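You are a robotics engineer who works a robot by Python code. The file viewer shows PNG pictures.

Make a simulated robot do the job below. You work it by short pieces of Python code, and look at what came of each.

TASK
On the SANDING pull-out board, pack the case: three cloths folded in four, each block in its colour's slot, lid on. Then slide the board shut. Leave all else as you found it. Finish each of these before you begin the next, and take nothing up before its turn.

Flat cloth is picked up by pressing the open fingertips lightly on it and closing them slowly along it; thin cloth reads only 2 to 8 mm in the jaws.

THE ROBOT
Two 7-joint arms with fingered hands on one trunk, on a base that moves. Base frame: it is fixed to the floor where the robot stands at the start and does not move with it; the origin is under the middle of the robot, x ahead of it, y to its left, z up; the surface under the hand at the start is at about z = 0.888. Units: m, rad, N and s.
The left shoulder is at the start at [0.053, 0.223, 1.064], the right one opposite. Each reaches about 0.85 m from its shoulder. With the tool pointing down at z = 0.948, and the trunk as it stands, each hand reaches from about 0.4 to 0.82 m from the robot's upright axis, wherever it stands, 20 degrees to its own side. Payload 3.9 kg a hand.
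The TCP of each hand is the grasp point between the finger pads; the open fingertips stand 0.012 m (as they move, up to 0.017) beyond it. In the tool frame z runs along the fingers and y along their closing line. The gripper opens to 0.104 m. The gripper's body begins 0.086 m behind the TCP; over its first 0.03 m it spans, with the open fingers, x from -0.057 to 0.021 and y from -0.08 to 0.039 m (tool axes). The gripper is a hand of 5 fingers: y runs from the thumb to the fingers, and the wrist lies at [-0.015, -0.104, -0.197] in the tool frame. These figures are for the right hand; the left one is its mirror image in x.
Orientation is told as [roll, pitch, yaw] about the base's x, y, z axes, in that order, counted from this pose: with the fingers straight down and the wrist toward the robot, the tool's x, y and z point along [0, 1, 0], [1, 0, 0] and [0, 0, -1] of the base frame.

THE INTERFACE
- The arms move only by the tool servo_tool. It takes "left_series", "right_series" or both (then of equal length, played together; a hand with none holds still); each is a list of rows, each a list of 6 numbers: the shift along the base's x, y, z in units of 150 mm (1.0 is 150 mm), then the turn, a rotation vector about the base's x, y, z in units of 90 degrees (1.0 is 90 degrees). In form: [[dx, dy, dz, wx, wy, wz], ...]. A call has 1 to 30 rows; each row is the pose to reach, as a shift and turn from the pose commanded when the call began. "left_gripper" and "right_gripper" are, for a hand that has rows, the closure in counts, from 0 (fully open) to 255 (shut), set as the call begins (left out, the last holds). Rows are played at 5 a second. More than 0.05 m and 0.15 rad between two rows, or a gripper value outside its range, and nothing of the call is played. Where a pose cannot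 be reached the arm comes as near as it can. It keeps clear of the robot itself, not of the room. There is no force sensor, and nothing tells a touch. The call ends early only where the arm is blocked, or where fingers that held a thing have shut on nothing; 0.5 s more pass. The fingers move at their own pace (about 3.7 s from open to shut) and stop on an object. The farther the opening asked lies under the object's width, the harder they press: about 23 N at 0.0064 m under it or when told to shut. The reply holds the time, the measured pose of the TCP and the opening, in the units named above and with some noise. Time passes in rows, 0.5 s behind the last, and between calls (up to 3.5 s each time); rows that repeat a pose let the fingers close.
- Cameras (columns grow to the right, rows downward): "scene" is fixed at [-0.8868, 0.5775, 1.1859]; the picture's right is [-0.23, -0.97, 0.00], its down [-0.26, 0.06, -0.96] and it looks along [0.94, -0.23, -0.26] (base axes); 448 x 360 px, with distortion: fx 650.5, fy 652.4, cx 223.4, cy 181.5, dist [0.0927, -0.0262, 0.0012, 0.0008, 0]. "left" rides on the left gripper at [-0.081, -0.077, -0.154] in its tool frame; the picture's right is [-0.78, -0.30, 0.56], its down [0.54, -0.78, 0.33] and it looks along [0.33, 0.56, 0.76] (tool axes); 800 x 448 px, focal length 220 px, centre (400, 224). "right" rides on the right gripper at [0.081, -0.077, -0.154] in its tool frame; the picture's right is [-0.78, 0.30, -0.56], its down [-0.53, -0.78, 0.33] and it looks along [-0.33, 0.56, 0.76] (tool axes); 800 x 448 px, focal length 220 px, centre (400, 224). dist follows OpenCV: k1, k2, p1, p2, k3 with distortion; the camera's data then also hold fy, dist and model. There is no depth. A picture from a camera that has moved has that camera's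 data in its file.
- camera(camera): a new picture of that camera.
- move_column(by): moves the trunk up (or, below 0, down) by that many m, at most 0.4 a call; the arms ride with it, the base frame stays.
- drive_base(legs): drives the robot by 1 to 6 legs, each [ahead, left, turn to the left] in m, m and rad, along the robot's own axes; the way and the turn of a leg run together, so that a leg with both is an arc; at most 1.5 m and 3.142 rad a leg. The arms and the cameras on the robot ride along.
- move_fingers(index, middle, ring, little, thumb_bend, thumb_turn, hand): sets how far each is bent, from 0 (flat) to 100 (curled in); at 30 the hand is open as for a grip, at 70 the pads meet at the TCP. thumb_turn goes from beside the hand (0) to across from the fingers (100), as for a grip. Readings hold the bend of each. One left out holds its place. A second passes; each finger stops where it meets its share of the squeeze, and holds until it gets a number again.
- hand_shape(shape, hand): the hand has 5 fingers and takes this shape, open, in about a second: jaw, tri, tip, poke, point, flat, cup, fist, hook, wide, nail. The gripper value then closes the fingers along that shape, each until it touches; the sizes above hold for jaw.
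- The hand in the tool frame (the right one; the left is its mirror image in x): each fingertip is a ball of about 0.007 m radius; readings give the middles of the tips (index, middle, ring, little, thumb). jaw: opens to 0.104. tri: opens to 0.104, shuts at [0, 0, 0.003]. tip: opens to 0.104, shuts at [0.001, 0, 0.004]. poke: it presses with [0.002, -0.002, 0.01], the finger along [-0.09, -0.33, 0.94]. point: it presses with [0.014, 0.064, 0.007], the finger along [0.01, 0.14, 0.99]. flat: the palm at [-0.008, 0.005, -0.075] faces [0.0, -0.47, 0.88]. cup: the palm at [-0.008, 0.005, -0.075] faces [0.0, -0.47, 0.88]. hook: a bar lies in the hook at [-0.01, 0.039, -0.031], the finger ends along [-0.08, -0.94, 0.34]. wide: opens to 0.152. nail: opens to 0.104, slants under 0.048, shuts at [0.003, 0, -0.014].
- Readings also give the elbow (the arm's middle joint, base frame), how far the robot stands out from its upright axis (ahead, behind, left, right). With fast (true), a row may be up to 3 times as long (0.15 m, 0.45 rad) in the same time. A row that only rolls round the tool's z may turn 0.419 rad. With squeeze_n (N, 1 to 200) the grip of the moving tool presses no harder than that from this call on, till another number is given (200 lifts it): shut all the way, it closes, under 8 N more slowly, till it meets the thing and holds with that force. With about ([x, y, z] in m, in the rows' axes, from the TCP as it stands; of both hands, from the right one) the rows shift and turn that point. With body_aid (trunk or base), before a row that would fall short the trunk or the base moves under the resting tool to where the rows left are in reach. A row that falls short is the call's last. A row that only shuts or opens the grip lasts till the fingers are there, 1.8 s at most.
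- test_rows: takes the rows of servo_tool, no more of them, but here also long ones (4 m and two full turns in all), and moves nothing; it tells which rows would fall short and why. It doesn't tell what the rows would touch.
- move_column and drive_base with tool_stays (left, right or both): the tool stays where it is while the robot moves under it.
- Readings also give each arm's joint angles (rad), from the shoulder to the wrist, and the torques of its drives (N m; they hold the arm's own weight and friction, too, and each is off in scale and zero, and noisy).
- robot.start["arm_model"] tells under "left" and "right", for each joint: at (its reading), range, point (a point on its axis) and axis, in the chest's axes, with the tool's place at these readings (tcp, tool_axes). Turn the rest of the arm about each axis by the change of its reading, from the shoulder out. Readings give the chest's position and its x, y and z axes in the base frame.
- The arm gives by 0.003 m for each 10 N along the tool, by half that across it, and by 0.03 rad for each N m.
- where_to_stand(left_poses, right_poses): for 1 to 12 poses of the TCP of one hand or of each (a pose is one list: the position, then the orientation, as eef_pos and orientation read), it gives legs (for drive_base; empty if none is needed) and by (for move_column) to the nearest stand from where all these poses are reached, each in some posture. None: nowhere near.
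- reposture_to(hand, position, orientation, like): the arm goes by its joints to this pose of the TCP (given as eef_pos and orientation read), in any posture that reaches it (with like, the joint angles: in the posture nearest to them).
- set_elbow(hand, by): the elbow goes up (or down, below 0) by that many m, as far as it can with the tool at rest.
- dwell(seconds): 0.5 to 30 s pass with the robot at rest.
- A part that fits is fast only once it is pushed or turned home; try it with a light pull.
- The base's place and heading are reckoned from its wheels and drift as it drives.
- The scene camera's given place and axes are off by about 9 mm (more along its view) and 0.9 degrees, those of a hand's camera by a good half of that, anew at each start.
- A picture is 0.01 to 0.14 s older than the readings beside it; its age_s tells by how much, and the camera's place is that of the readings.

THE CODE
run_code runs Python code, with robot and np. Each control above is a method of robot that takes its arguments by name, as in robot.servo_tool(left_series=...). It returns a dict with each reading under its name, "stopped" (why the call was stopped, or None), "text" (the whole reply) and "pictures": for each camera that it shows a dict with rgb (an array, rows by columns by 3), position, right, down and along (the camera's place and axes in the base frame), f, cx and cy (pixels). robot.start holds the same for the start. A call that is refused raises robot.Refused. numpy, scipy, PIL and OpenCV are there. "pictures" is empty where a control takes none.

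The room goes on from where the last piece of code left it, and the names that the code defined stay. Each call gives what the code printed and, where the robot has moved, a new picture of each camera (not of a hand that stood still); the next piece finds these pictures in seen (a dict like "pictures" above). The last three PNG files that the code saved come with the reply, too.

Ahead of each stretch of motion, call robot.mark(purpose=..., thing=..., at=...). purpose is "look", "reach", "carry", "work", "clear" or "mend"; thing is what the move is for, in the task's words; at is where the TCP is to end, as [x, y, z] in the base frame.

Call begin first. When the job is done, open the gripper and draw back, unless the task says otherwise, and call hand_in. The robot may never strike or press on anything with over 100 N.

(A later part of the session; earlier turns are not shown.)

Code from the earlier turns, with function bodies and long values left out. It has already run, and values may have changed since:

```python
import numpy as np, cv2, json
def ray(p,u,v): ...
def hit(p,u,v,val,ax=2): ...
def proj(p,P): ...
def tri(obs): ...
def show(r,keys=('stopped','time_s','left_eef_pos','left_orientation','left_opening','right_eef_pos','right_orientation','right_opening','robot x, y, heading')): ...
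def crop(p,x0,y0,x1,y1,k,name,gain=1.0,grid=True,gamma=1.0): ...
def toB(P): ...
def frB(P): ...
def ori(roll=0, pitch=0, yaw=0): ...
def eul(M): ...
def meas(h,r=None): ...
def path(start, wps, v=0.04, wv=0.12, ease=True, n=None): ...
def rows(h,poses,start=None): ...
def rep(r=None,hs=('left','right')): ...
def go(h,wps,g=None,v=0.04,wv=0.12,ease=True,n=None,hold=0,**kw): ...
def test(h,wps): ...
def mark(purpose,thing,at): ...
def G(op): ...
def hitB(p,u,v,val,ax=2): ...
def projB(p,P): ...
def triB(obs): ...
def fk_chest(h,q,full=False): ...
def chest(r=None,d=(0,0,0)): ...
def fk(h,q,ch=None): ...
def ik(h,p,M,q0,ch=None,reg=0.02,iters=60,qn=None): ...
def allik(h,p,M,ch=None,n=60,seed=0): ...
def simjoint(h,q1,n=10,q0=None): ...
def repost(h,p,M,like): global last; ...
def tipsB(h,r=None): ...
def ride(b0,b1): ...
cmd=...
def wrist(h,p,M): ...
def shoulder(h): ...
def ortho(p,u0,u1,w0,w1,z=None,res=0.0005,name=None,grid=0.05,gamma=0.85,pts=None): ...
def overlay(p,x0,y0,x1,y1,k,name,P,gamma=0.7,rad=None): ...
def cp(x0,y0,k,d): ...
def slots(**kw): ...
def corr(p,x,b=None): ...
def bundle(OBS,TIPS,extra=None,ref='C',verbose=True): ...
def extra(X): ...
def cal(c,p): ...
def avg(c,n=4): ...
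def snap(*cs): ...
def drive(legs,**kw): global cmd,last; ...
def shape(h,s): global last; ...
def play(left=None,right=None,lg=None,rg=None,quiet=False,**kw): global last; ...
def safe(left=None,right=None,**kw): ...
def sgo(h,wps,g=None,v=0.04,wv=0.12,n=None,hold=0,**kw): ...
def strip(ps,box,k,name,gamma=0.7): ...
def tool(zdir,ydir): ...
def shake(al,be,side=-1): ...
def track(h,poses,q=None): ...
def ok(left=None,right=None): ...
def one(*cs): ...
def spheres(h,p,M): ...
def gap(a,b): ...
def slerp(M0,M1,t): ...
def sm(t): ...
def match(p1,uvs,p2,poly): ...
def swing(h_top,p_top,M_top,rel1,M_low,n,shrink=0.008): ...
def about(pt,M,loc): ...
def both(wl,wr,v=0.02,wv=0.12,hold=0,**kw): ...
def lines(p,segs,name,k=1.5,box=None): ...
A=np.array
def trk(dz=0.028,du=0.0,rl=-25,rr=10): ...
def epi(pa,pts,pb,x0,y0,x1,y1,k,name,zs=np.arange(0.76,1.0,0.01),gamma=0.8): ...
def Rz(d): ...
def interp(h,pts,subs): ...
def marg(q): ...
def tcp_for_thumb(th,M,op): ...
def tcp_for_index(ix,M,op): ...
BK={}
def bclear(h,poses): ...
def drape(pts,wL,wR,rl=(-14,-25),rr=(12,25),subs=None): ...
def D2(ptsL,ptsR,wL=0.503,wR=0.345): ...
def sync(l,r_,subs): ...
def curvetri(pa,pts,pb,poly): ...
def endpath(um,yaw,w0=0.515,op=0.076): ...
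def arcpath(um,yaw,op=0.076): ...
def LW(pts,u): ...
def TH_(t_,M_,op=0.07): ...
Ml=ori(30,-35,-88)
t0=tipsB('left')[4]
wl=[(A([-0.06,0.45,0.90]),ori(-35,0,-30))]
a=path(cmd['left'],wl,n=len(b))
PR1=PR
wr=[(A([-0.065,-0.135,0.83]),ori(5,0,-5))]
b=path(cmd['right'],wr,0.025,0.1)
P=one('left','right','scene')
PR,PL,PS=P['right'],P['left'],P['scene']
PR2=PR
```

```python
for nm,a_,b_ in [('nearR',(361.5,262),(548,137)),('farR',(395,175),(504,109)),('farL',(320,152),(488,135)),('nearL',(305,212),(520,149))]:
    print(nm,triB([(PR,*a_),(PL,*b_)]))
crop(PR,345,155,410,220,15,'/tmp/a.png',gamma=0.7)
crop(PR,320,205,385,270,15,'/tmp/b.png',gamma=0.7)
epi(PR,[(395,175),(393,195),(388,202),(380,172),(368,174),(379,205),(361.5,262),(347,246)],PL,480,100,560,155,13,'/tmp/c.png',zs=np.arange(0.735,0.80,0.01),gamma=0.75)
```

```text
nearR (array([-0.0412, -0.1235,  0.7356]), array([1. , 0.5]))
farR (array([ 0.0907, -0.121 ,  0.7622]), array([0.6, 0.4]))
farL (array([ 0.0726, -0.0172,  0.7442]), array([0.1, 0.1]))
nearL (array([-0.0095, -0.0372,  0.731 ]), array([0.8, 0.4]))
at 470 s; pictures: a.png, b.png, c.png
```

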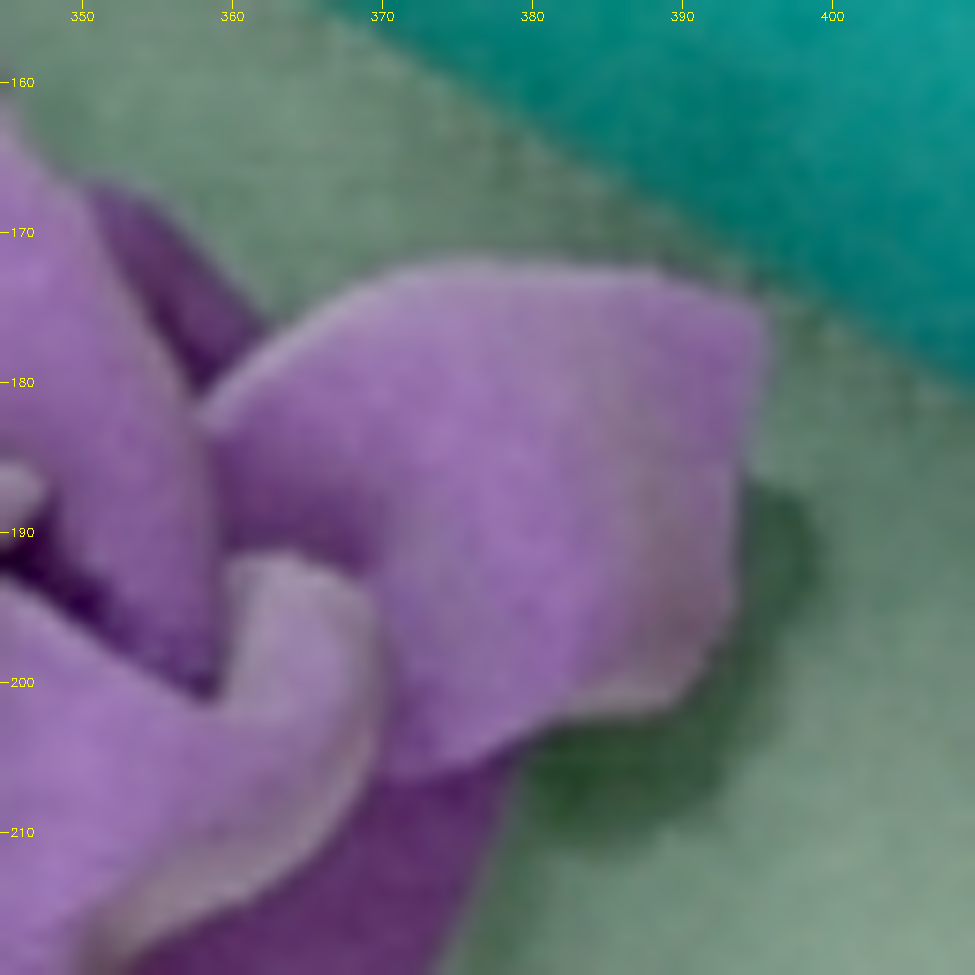

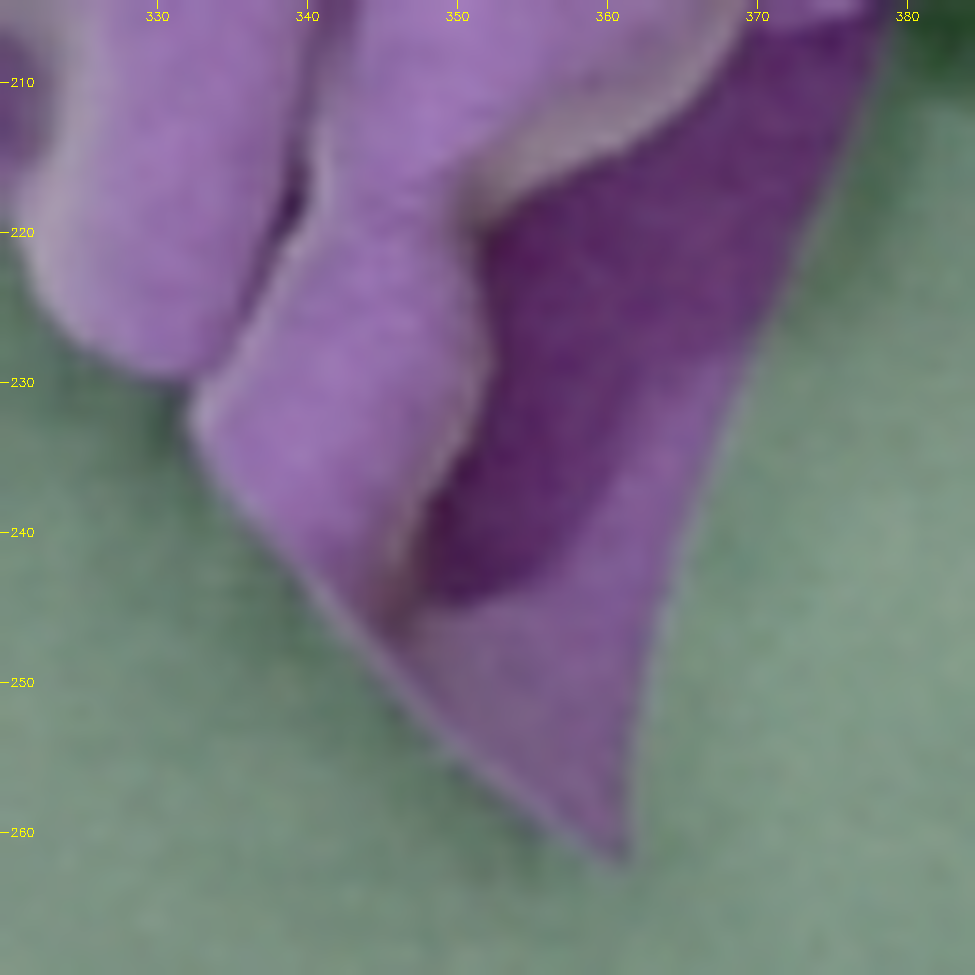

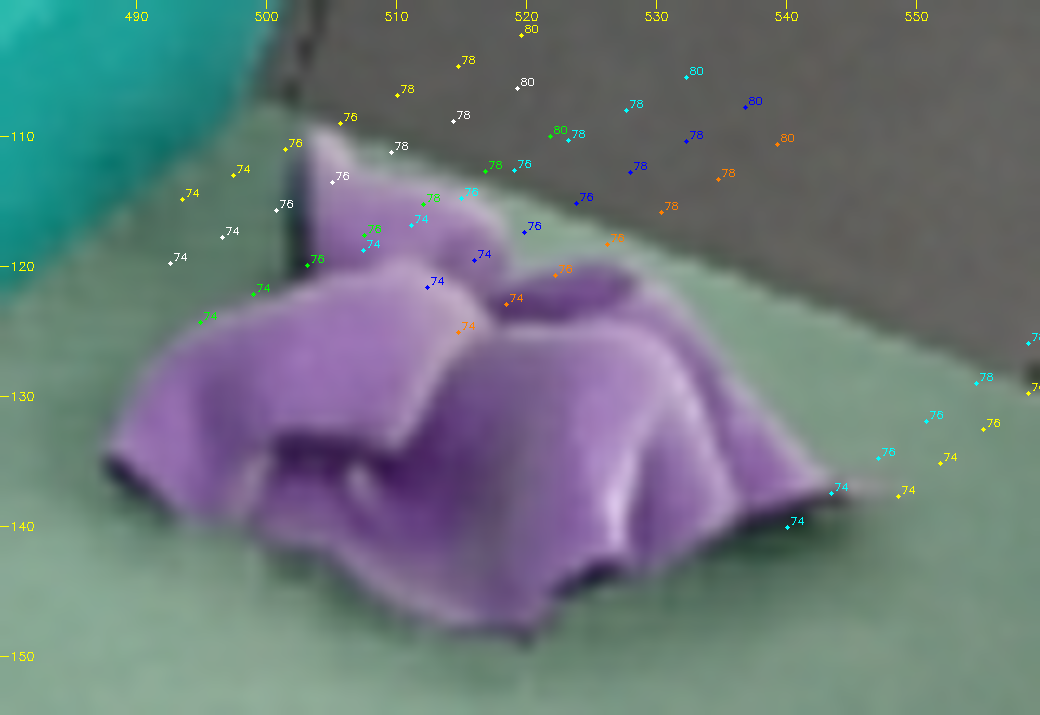

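```python
crop(PR2,160,295,345,448,6,'/tmp/a.png',gamma=0.9)
crop(PR1,240,315,490,425,5,'/tmp/b.png',gamma=0.9)
crop(PR2,330,25,470,195,6,'/tmp/c.png',gamma=0.9)
Mg=ori(0,-56,75)
def TR(t_,M_,op): return (tcp_for_thumb(A(t_),M_,op),M_)
wr=[(A([0.0,-0.175,0.82]),slerp(cmd['right'][1],Mg,0.55)),TR((0.066,-0.158,0.746),Mg,0.036),TR((0.078,-0.109,0.744),Mg,0.036)]
b=interp('right',wr,[7,7,4]);print(ok(right=b)[:300])
C,R_=spheres('right',*b[-1]);print(np.round(np.c_[C,R_],3))
print(np.round(hitB(PR2,418,185,0.732),4),np.round(hitB(PR2,443,162,0.80),4))
```

```text
OK
[[ 0.08  -0.102  0.77   0.014]
 [ 0.076 -0.115  0.803  0.018]
 [ 0.07  -0.139  0.766  0.016]
 [ 0.083 -0.147  0.823  0.035]
 [ 0.059 -0.179  0.776  0.022]
 [ 0.074 -0.193  0.806  0.04 ]
 [ 0.057 -0.25   0.798  0.042]
 [ 0.038 -0.315  0.791  0.055]
 [-0.041 -0.242  0.789  0.028]
 [-0.005 -0.244  0.793  0.012]]
[ 0.1267 -0.174   0.732 ] [ 0.1258 -0.1738  0.8   ]
at 470 s; pictures: scene, a.png, b.png, c.png
```

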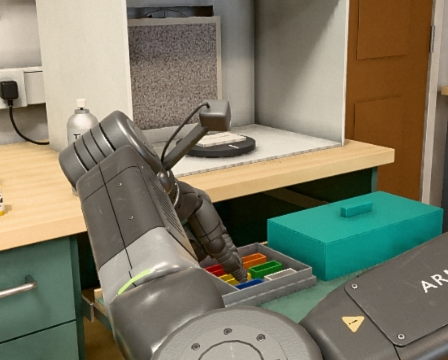

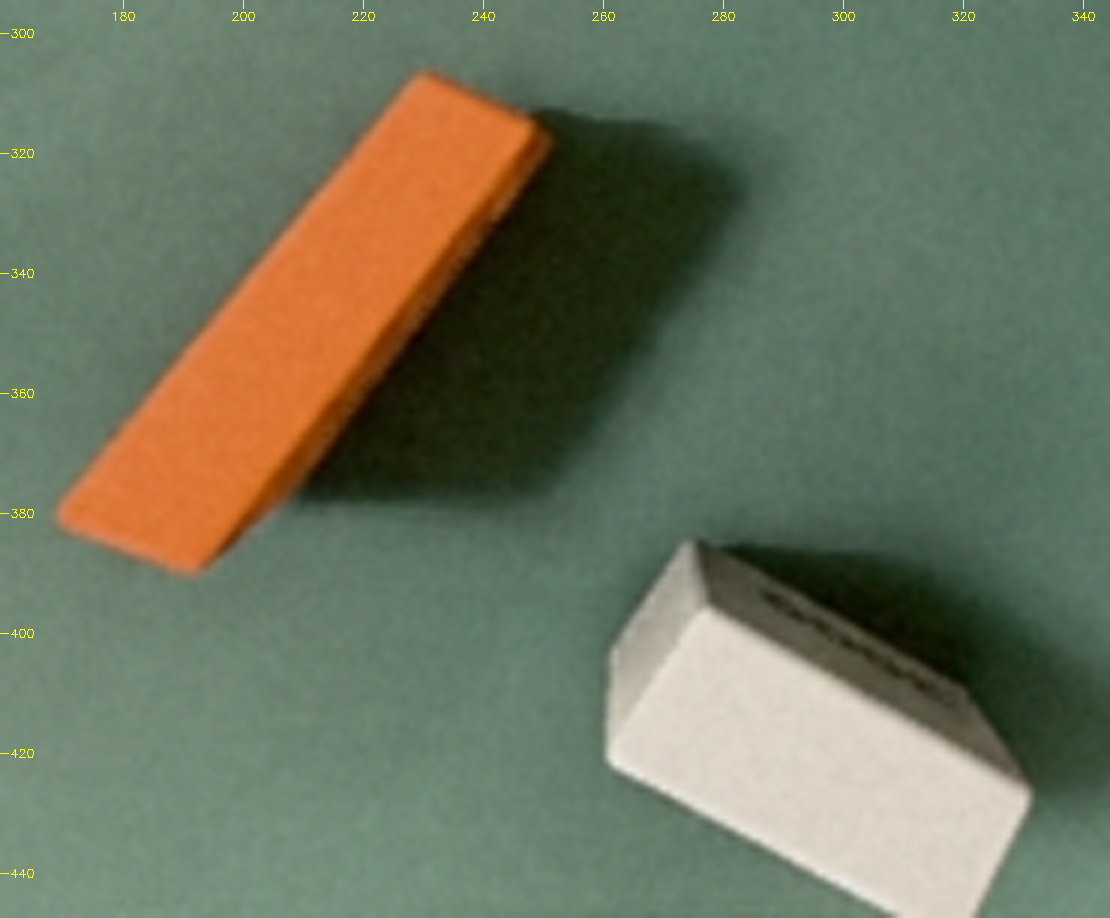

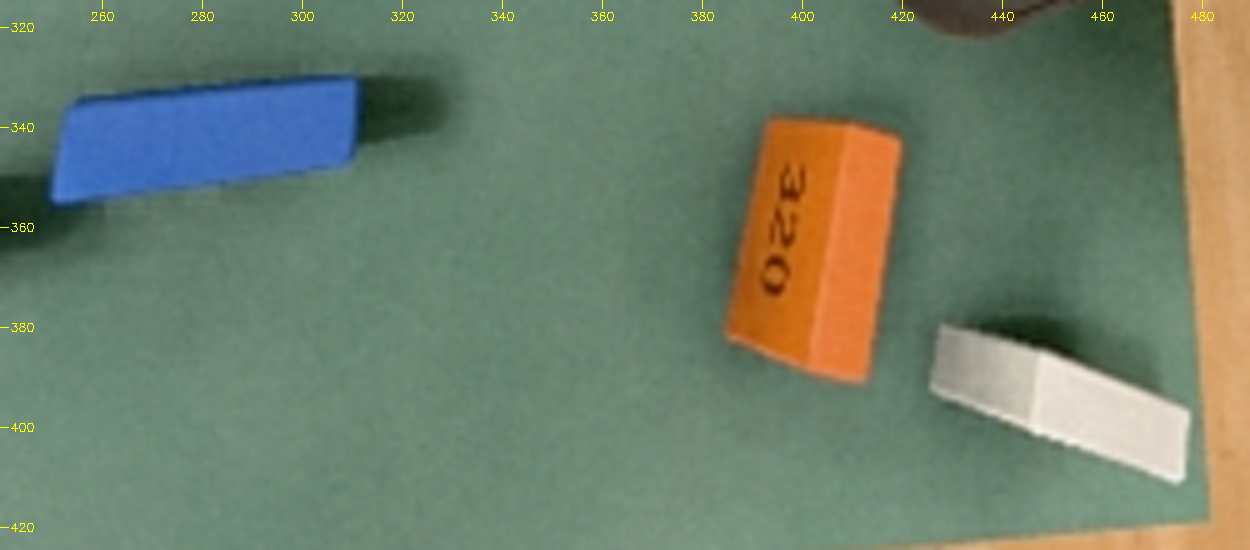

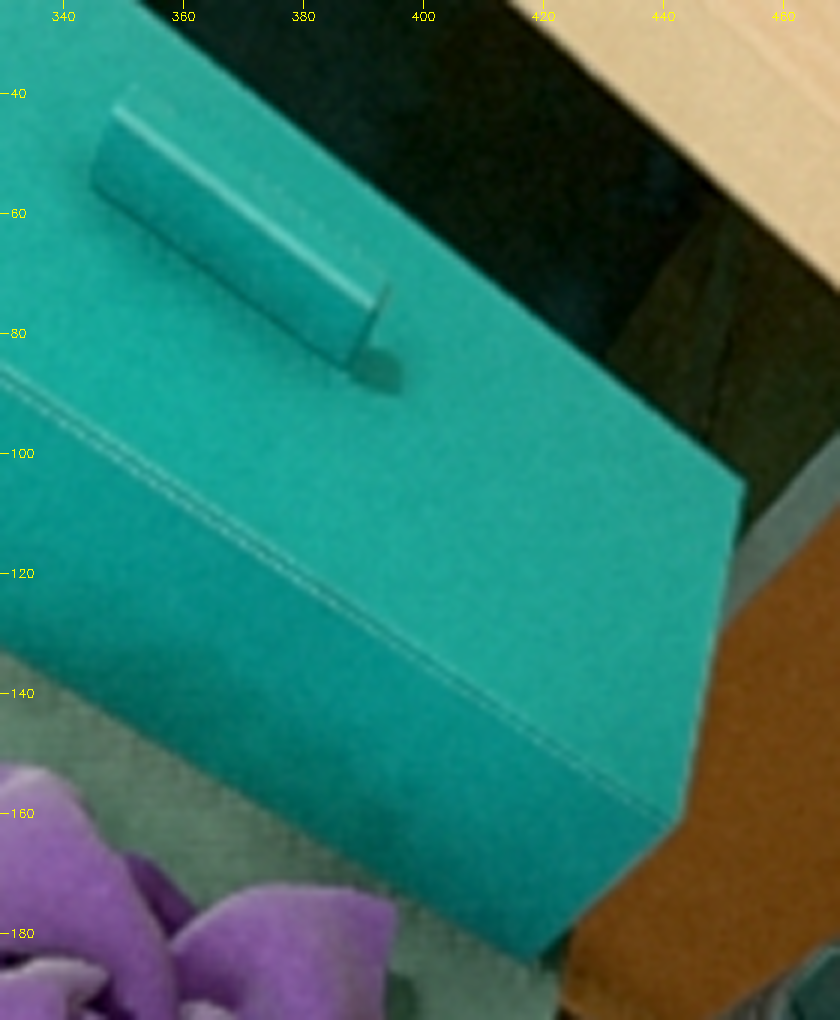

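```python
BK['orange']=[triB([(PR2,*a_),(PR1,*b_)]) for a_,b_ in [((230.5,306),(409,339)),((248.5,314.5),(420.3,342)),((192,390.5),(412.7,391)),((168.5,381),(401,389))]]
BK['white']=[triB([(PR2,*a_),(PR1,*b_)]) for a_,b_ in [((277.5,395),(448,384.7)),((331.5,426),(477.5,397)),((260,421.7),(446,400.5))]]
for k in('orange','white'): print(k,[(np.round(x[0],4).tolist(),round(x[1].max(),1)) for x in BK[k]])
print('blue',[np.round(hitB(PR1,*p_,0.772),4).tolist() for p_ in[(254,334.3),(311.3,329.7),(310.3,347),(249.3,355.3)]])
print('white4',np.round(hitB(PR1,476,411.3,0.772),4))
Mg=ori(0,-56,72)
wr=[(A([0.0,-0.175,0.82]),slerp(cmd['right'][1],Mg,0.55)),TR((0.064,-0.156,0.747),Mg,0.036)]
b=interp('right',wr,[7,7])
mark('reach','purple cloth',[0.078,-0.109,0.76])
r=safe(right=b,rg=G(0.036))
P=one('left','right');PR,PL=P['right'],P['left']
crop(PR,300,190,480,350,6,'/tmp/a.png',gamma=0.7)
crop(PL,480,85,570,155,12,'/tmp/b.png',gamma=0.75)
print(np.round(tipsB('right'),4))
```

```text
orange [([-0.13, -0.0275, 0.7743], np.float64(0.7)), ([-0.1322, -0.0419, 0.7777], np.float64(0.7)), ([-0.1814, -0.0348, 0.7758], np.float64(0.7)), ([-0.1793, -0.02, 0.7748], np.float64(1.4))]
white [([-0.1759, -0.0862, 0.775], np.float64(0.6)), ([-0.1884, -0.1331, 0.7762], np.float64(1.5)), ([-0.1913, -0.0823, 0.7755], np.float64(0.5))]
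blue [[-0.138, 0.1367, 0.772], [-0.13, 0.0879, 0.772], [-0.1453, 0.085, 0.772], [-0.1545, 0.1347, 0.772]]
white4 [-0.2046 -0.1333  0.772 ]
t 474.0 stopped: None
  right [ 0.0685 -0.144   0.7698] [  0.3 -56.2  72. ] open 0.0346 err [ 0.9  0.8 -0. ] elbow [-0.263 -0.274  0.881] 
     q [0.883, 0.67, -0.548, 0.672, 2.515, -1.522, -1.824] tq [11.59, 5.88, 1.84, 4.74, 1.24, -0.29, -0.13]
[[ 0.074  -0.128   0.7881]
 [ 0.0645 -0.1856  0.7924]
 [ 0.0768 -0.1992  0.7942]
 [ 0.0857 -0.208   0.7977]
 [ 0.0645 -0.155   0.7464]]
at 474 s; pictures: scene, right, a.png, b.png
```

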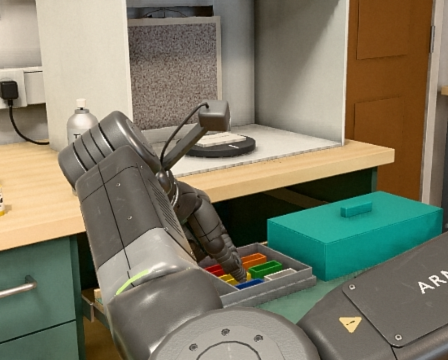

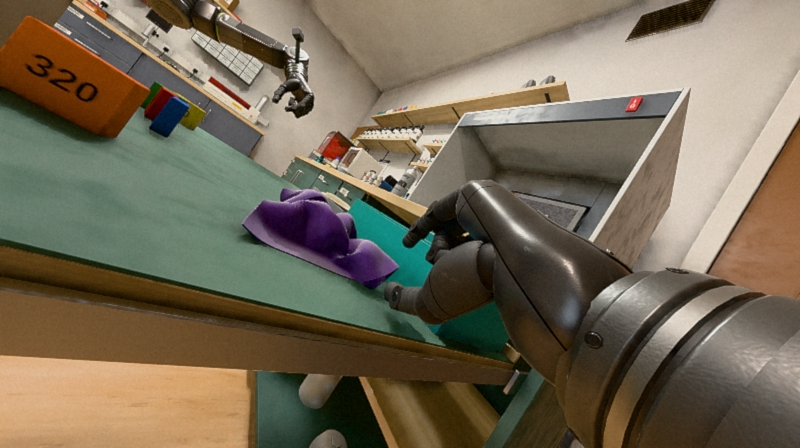

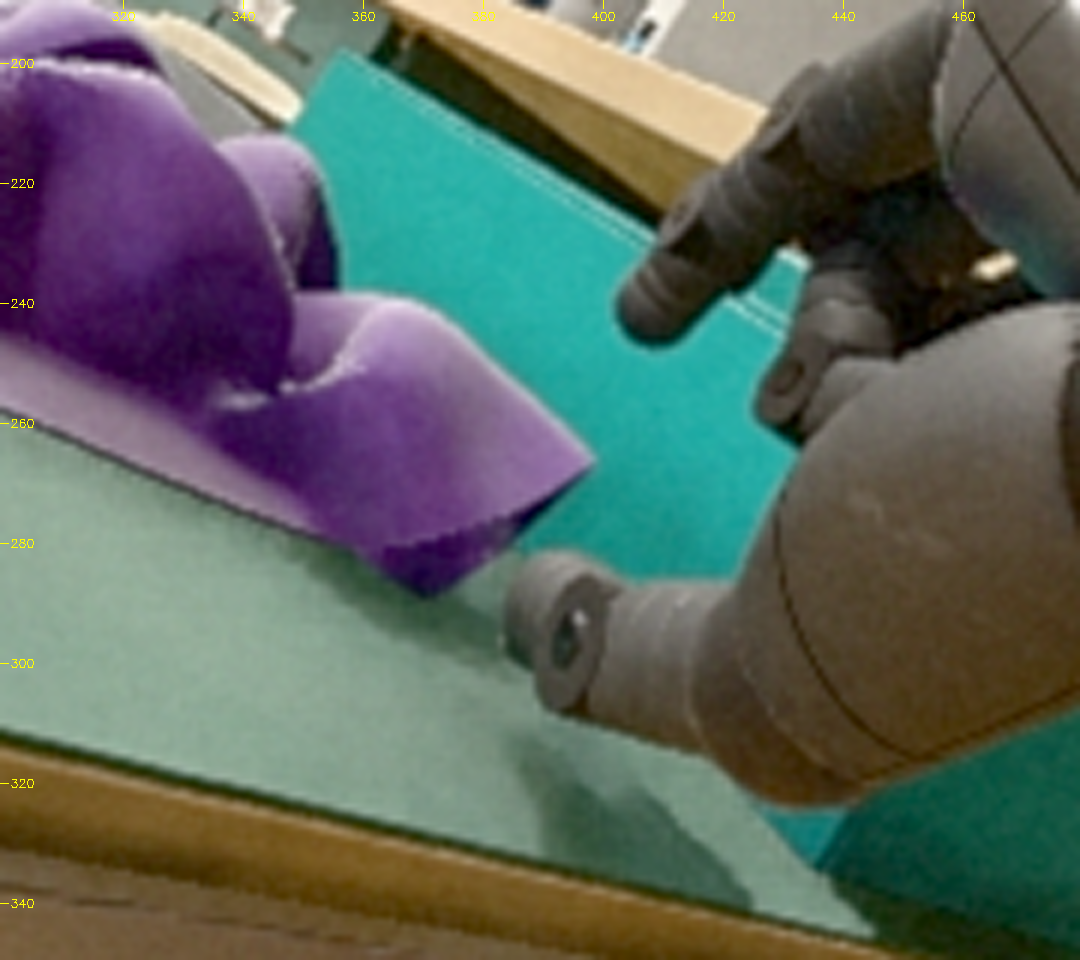

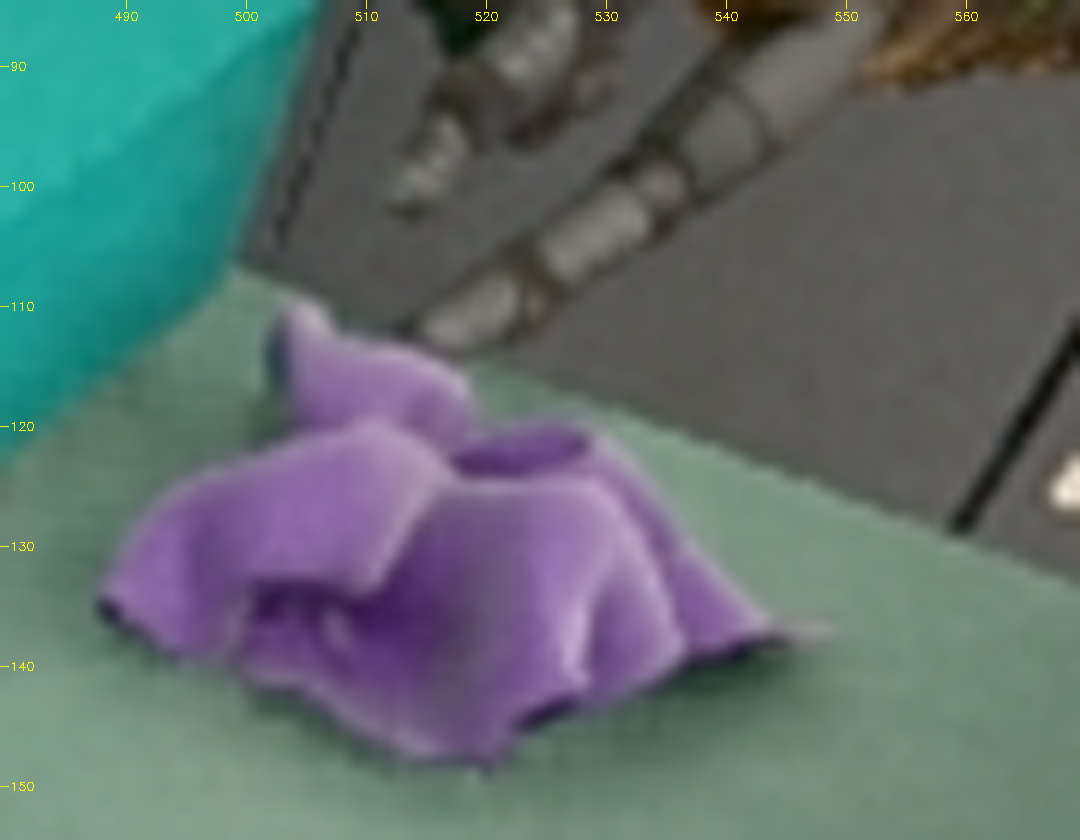

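```python
tip=triB([(PR,398.5,266.5),(PR2,395.5,175.5)]);print('tip',tip)
print('near foot',triB([(PR,360,281),(PR2,379,205)]),triB([(PR,360,281),(PR2,372,206)]),[np.round(hitB(PR,360,281,z),3) for z in(0.735,0.74,0.745)])
print('far foot',[np.round(hitB(PR,371,289,z),3) for z in(0.733,0.737,0.741,0.745)])
epi(PR,[(371,289),(360,281),(380,276),(366,240),(380,250)],PR2,345,155,410,220,15,'/tmp/a.png',zs=np.arange(0.73,0.78,0.005),gamma=0.7)
epi(PR,[(371,289),(360,281),(380,276),(366,240),(380,250)],PL,490,100,535,135,20,'/tmp/b.png',zs=np.arange(0.73,0.78,0.005),gamma=0.7)
crop(PR,330,225,410,300,13,'/tmp/c.png',gamma=0.55)
```

```text
tip (array([ 0.0893, -0.1216,  0.7615]), array([0.4, 0.3]))
near foot (array([ 0.0543, -0.1226,  0.7316]), array([4.1, 2.4])) (array([ 0.0547, -0.1162,  0.7275]), array([8.8, 5.4])) [array([ 0.054, -0.127,  0.735]), array([ 0.043, -0.142,  0.74 ]), array([ 0.032, -0.156,  0.745])]
far foot [array([ 0.067, -0.13 ,  0.733]), array([ 0.058, -0.141,  0.737]), array([ 0.049, -0.152,  0.741]), array([ 0.039, -0.163,  0.745])]
at 474 s; pictures: a.png, b.png, c.png
```

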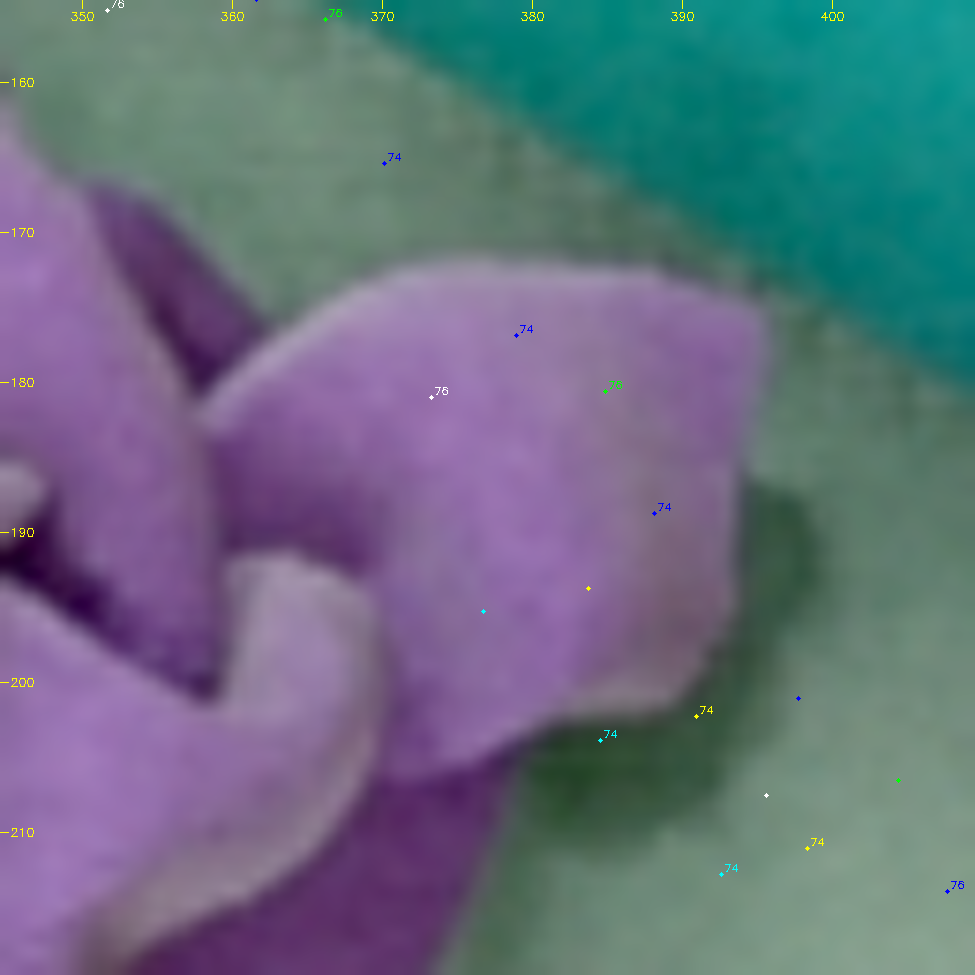

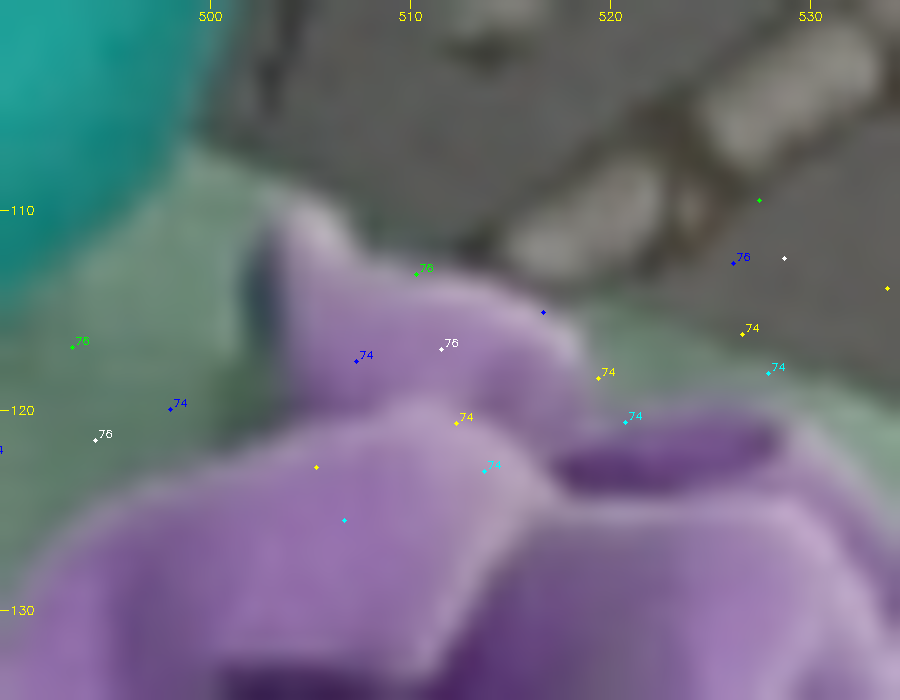

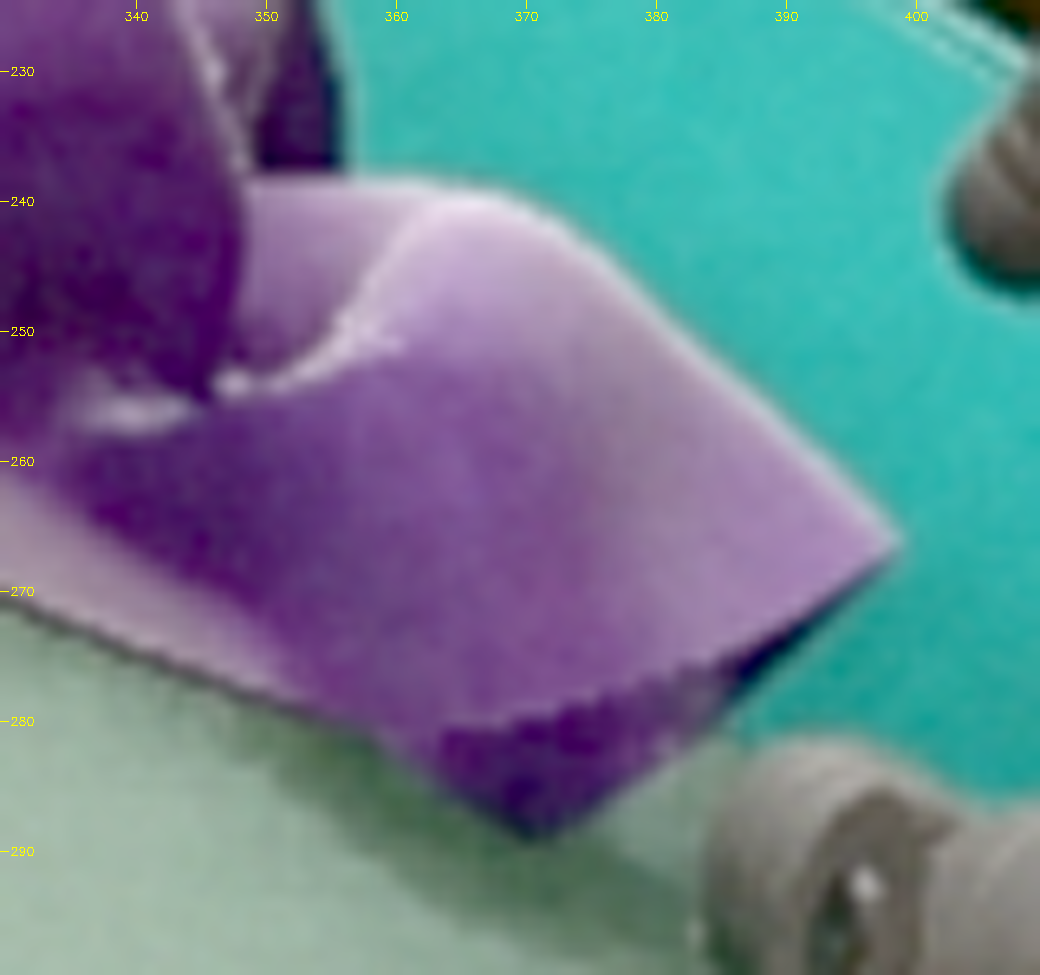

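```python
print('edge',[np.round(hitB(PR2,*p_,0.732),4).tolist() for p_ in[(421,205),(408,252),(390,330),(364,440)]])
print('corner',triB([(PR2,361.5,262),(PR,242,225)]))
print('pleat top',triB([(PR2,333,232),(PR,265,200)]))
crop(PR,232,180,352,275,9,'/tmp/a.png',gamma=0.6)
ortho(PR2,-0.07,0.11,-0.19,0.0,z=0.734,res=0.00025,name='/tmp/b.png',grid=0.02,gamma=0.7)
def TI(ix,M_,op): return (tcp_for_index(A(ix),M_,op),M_)
Md=ori(0,4,72)
wr=[(A([0.03,-0.16,0.80]),slerp(Mg,Md,0.5)),TI((-0.016,-0.122,0.765),Md,0.036),TI((-0.015,-0.113,0.745),Md,0.036),TI((-0.013,-0.102,0.742),Md,0.036),TI((-0.013,-0.102,0.739),Md,0.036),TI((-0.016,-0.174,0.739),Md,0.036)]
b=interp('right',wr,[5,5,2,2,1,8]);print(ok(right=b)[:300])
print(np.round(tipsB('right')[[0,4]]-cmd['right'][0],4)@Mg, np.round((TI((0,0,0),np.eye(3),0.036)[0]),4))
```

```text
edge [[0.0903, -0.1883, 0.732], [0.0001, -0.1846, 0.732], [-0.1052, -0.1849, 0.732], [-0.204, -0.1845, 0.732]]
corner (array([-0.044 , -0.1224,  0.7387]), array([0.3, 0.7]))
pleat top (array([-0.0322, -0.0751,  0.7518]), array([2.8, 4.5]))
OK
[[-0.0009  0.0252  0.0047]
 [-0.0002 -0.0254  0.0043]] [ 0.     -0.0255 -0.003 ]
at 474 s; pictures: scene, a.png, b.png
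```

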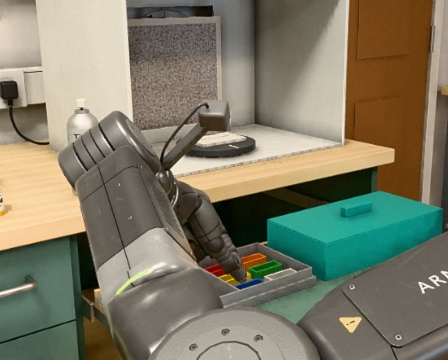

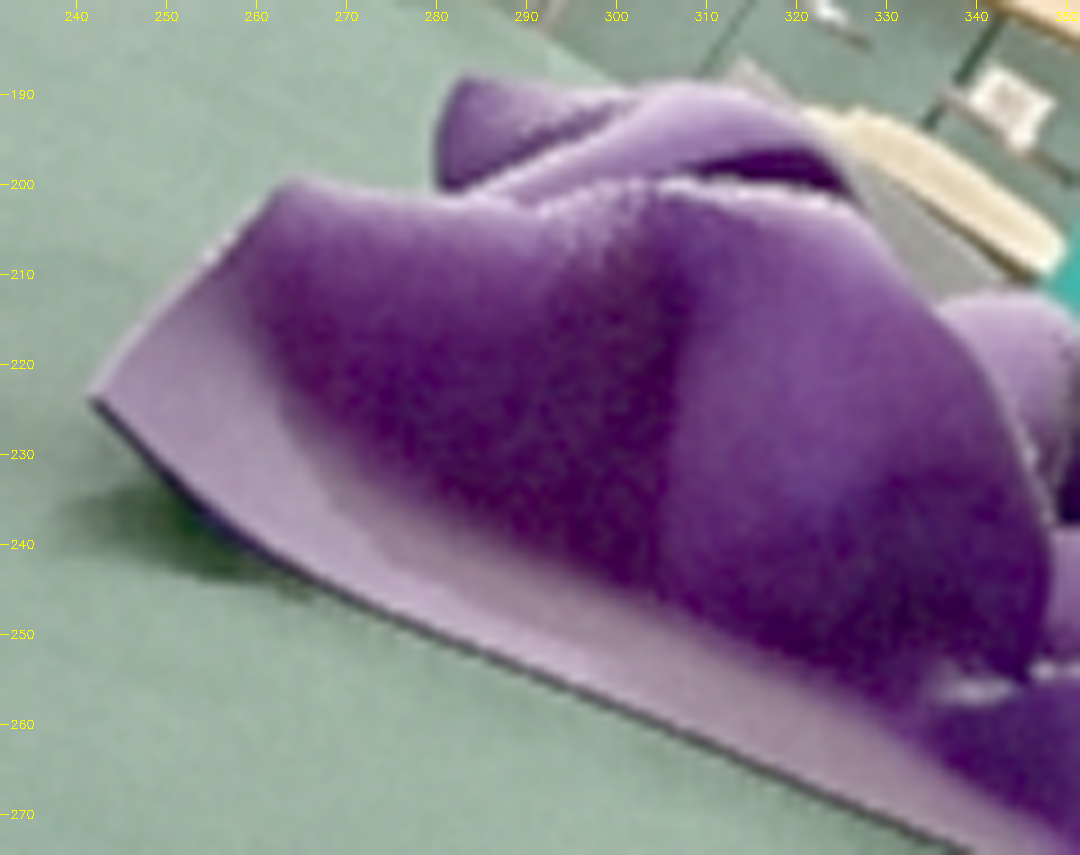

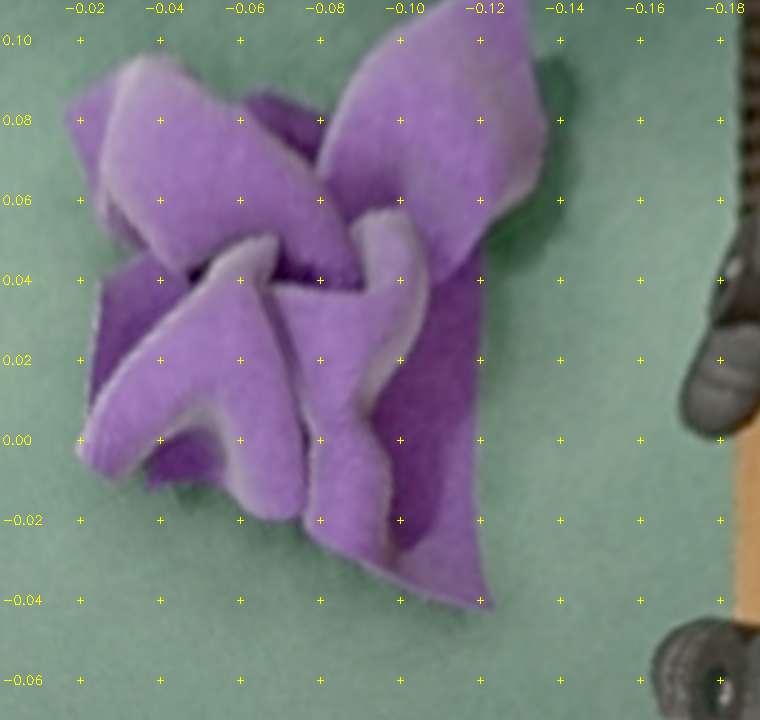

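```python
Md=ori(0,0,80)
wr=[(A([0.035,-0.14,0.805]),slerp(Mg,Md,0.55)),(A([-0.004,-0.092,0.795]),Md),(A([-0.004,-0.089,0.754]),Md)]
b=interp('right',wr,[4,4,4]);print(ok(right=b)[:300])
mark('reach','purple cloth',wr[-1][0])
r=safe(right=b,rg=G(0.026))
r=safe(right=[b[-1]]*5,rg=255,squeeze_n=10)
t_=tipsB('right');print('tipgap',np.linalg.norm(t_[0]-t_[4]))
mark('carry','purple cloth',[-0.012,-0.182,0.757])
r=sgo('right',[(A([-0.005,-0.10,0.758]),Md),(A([-0.012,-0.182,0.756]),Md)],v=0.014)
P=one('left','right');PR,PL=P['right'],P['left']
crop(PR,320,180,480,340,6,'/tmp/a.png',gamma=0.7)
crop(PL,495,85,585,150,12,'/tmp/b.png',gamma=0.75)
ortho(PR,-0.09,0.11,-0.25,-0.05,z=0.734,res=0.00025,name='/tmp/c.png',grid=0.02,gamma=0.7)
```

```text
OK
t 476.9 stopped: None
  right [-0.0033 -0.0882  0.7538] [-0.1  0.  79.8] open 0.0232 err [ 0.7  0.8 -0.2] elbow [-0.279 -0.332  0.947] 
     q [1.072, 0.927, -0.988, 1.581, 1.712, -1.201, -0.951] tq [10.62, 3.33, 4.58, 2.39, 0.84, 0.31, -0.08]
t 479.6 stopped: None
  right [-0.0033 -0.0881  0.754 ] [-0.1  0.  79.8] open 0.0 err [0.7 0.9 0. ] elbow [-0.279 -0.332  0.947] 
     q [1.072, 0.927, -0.988, 1.581, 1.712, -1.203, -0.951] tq [10.62, 4.0, 4.53, 2.95, 0.73, 0.37, -0.1]
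tipgap 0.012212698309546494
t 481.6 stopped: None
  right [-0.0109 -0.1816  0.7556] [-0.1 -0.1 79.8] open 0.0 err [ 1.1  0.4 -0.4] elbow [-0.311 -0.357  0.965] 
     q [1.031, 1.059, -0.934, 1.459, 1.85, -1.278, -1.196] tq [9.28, 5.45, 4.4, 2.64, 0.83, 0.22, -0.15]
at 482 s; pictures: scene, right, a.png, b.png, c.png
```

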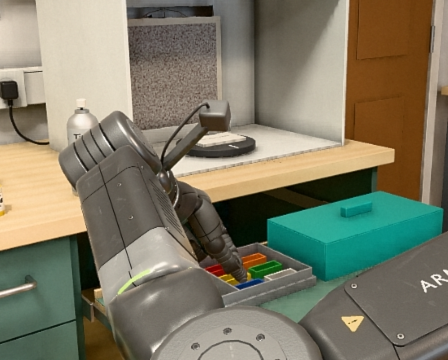

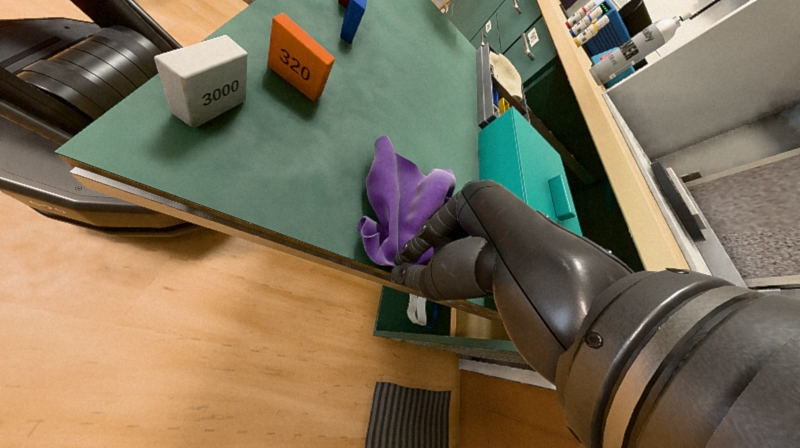

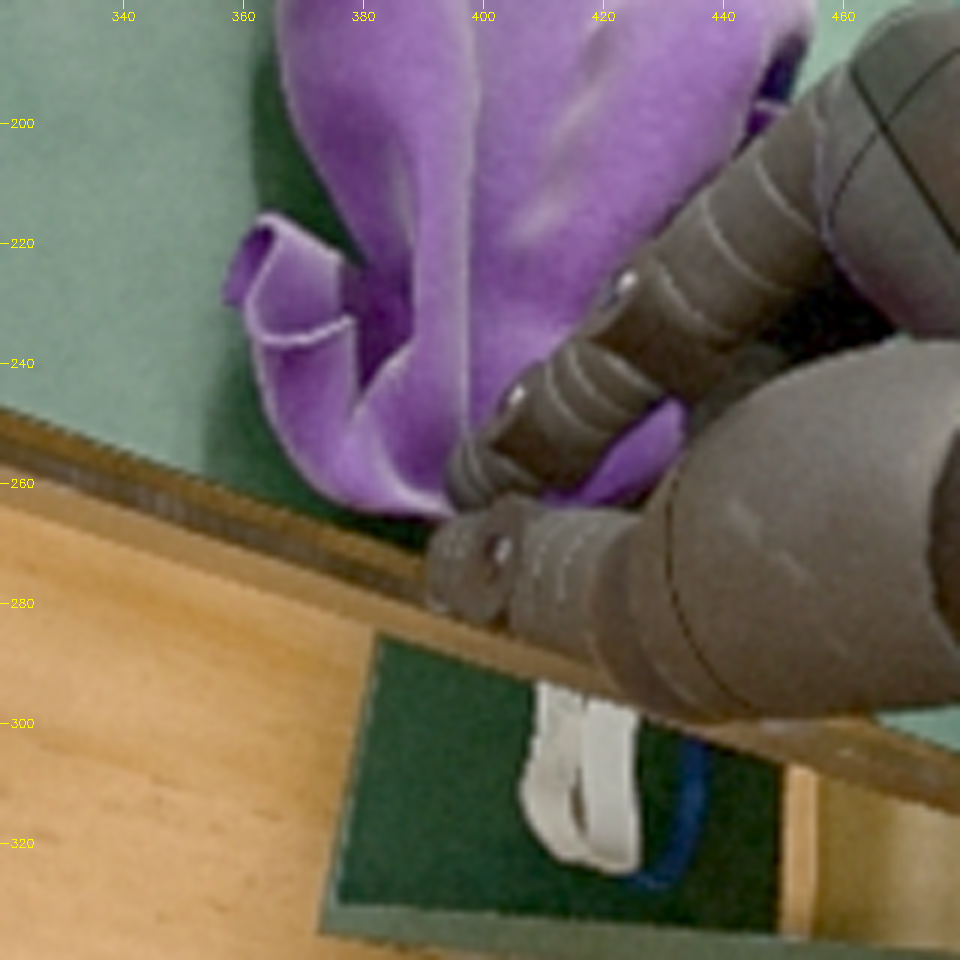

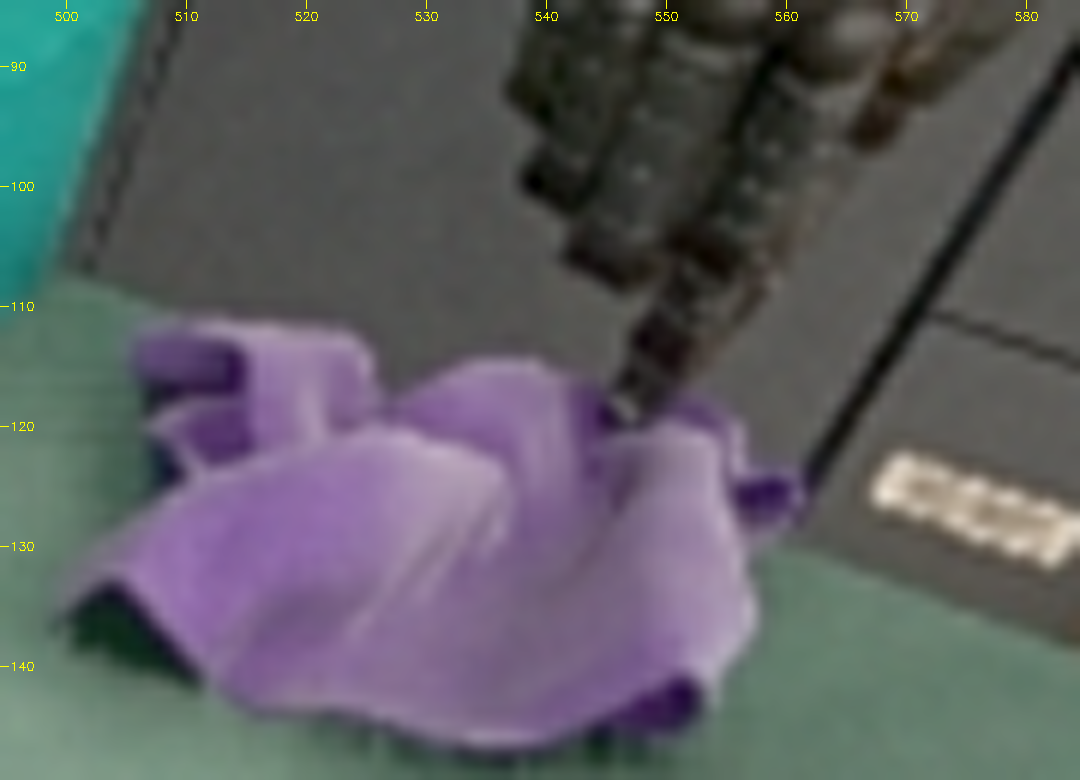

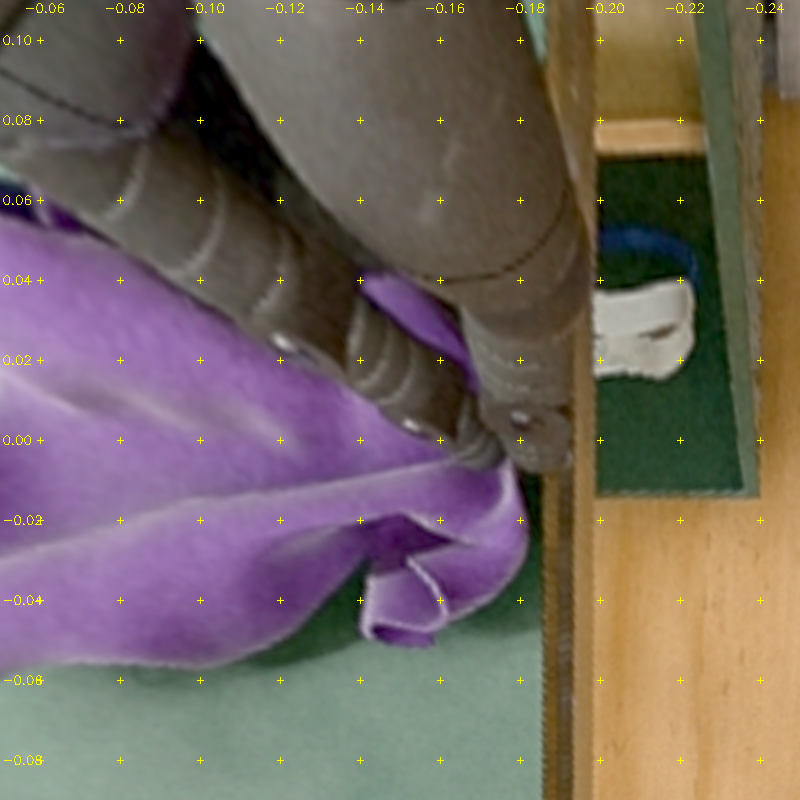

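```python
mark('mend','purple cloth',[-0.012,-0.20,0.805])
r=sgo('right',[(A([-0.012,-0.186,0.79]),Md),(A([-0.012,-0.203,0.808]),ori(0,-15,78))],v=0.014)
P=one('left','right');PR,PL=P['right'],P['left']
crop(PR,310,170,470,340,6,'/tmp/a.png',gamma=0.7)
crop(PL,505,75,605,150,11,'/tmp/b.png',gamma=0.75)
```

```text
t 483.4 stopped: None
  right [-0.0115 -0.2027  0.808 ] [ -0.2 -14.8  77.8] open 0.0 err [0.5 0.3 0. ] elbow [-0.333 -0.369  0.973] 
     q [0.963, 1.133, -0.784, 1.375, 2.138, -1.325, -1.349] tq [9.56, 6.24, 4.59, 2.58, 1.03, 0.2, -0.13]
at 484 s; pictures: scene, right, a.png, b.png
```

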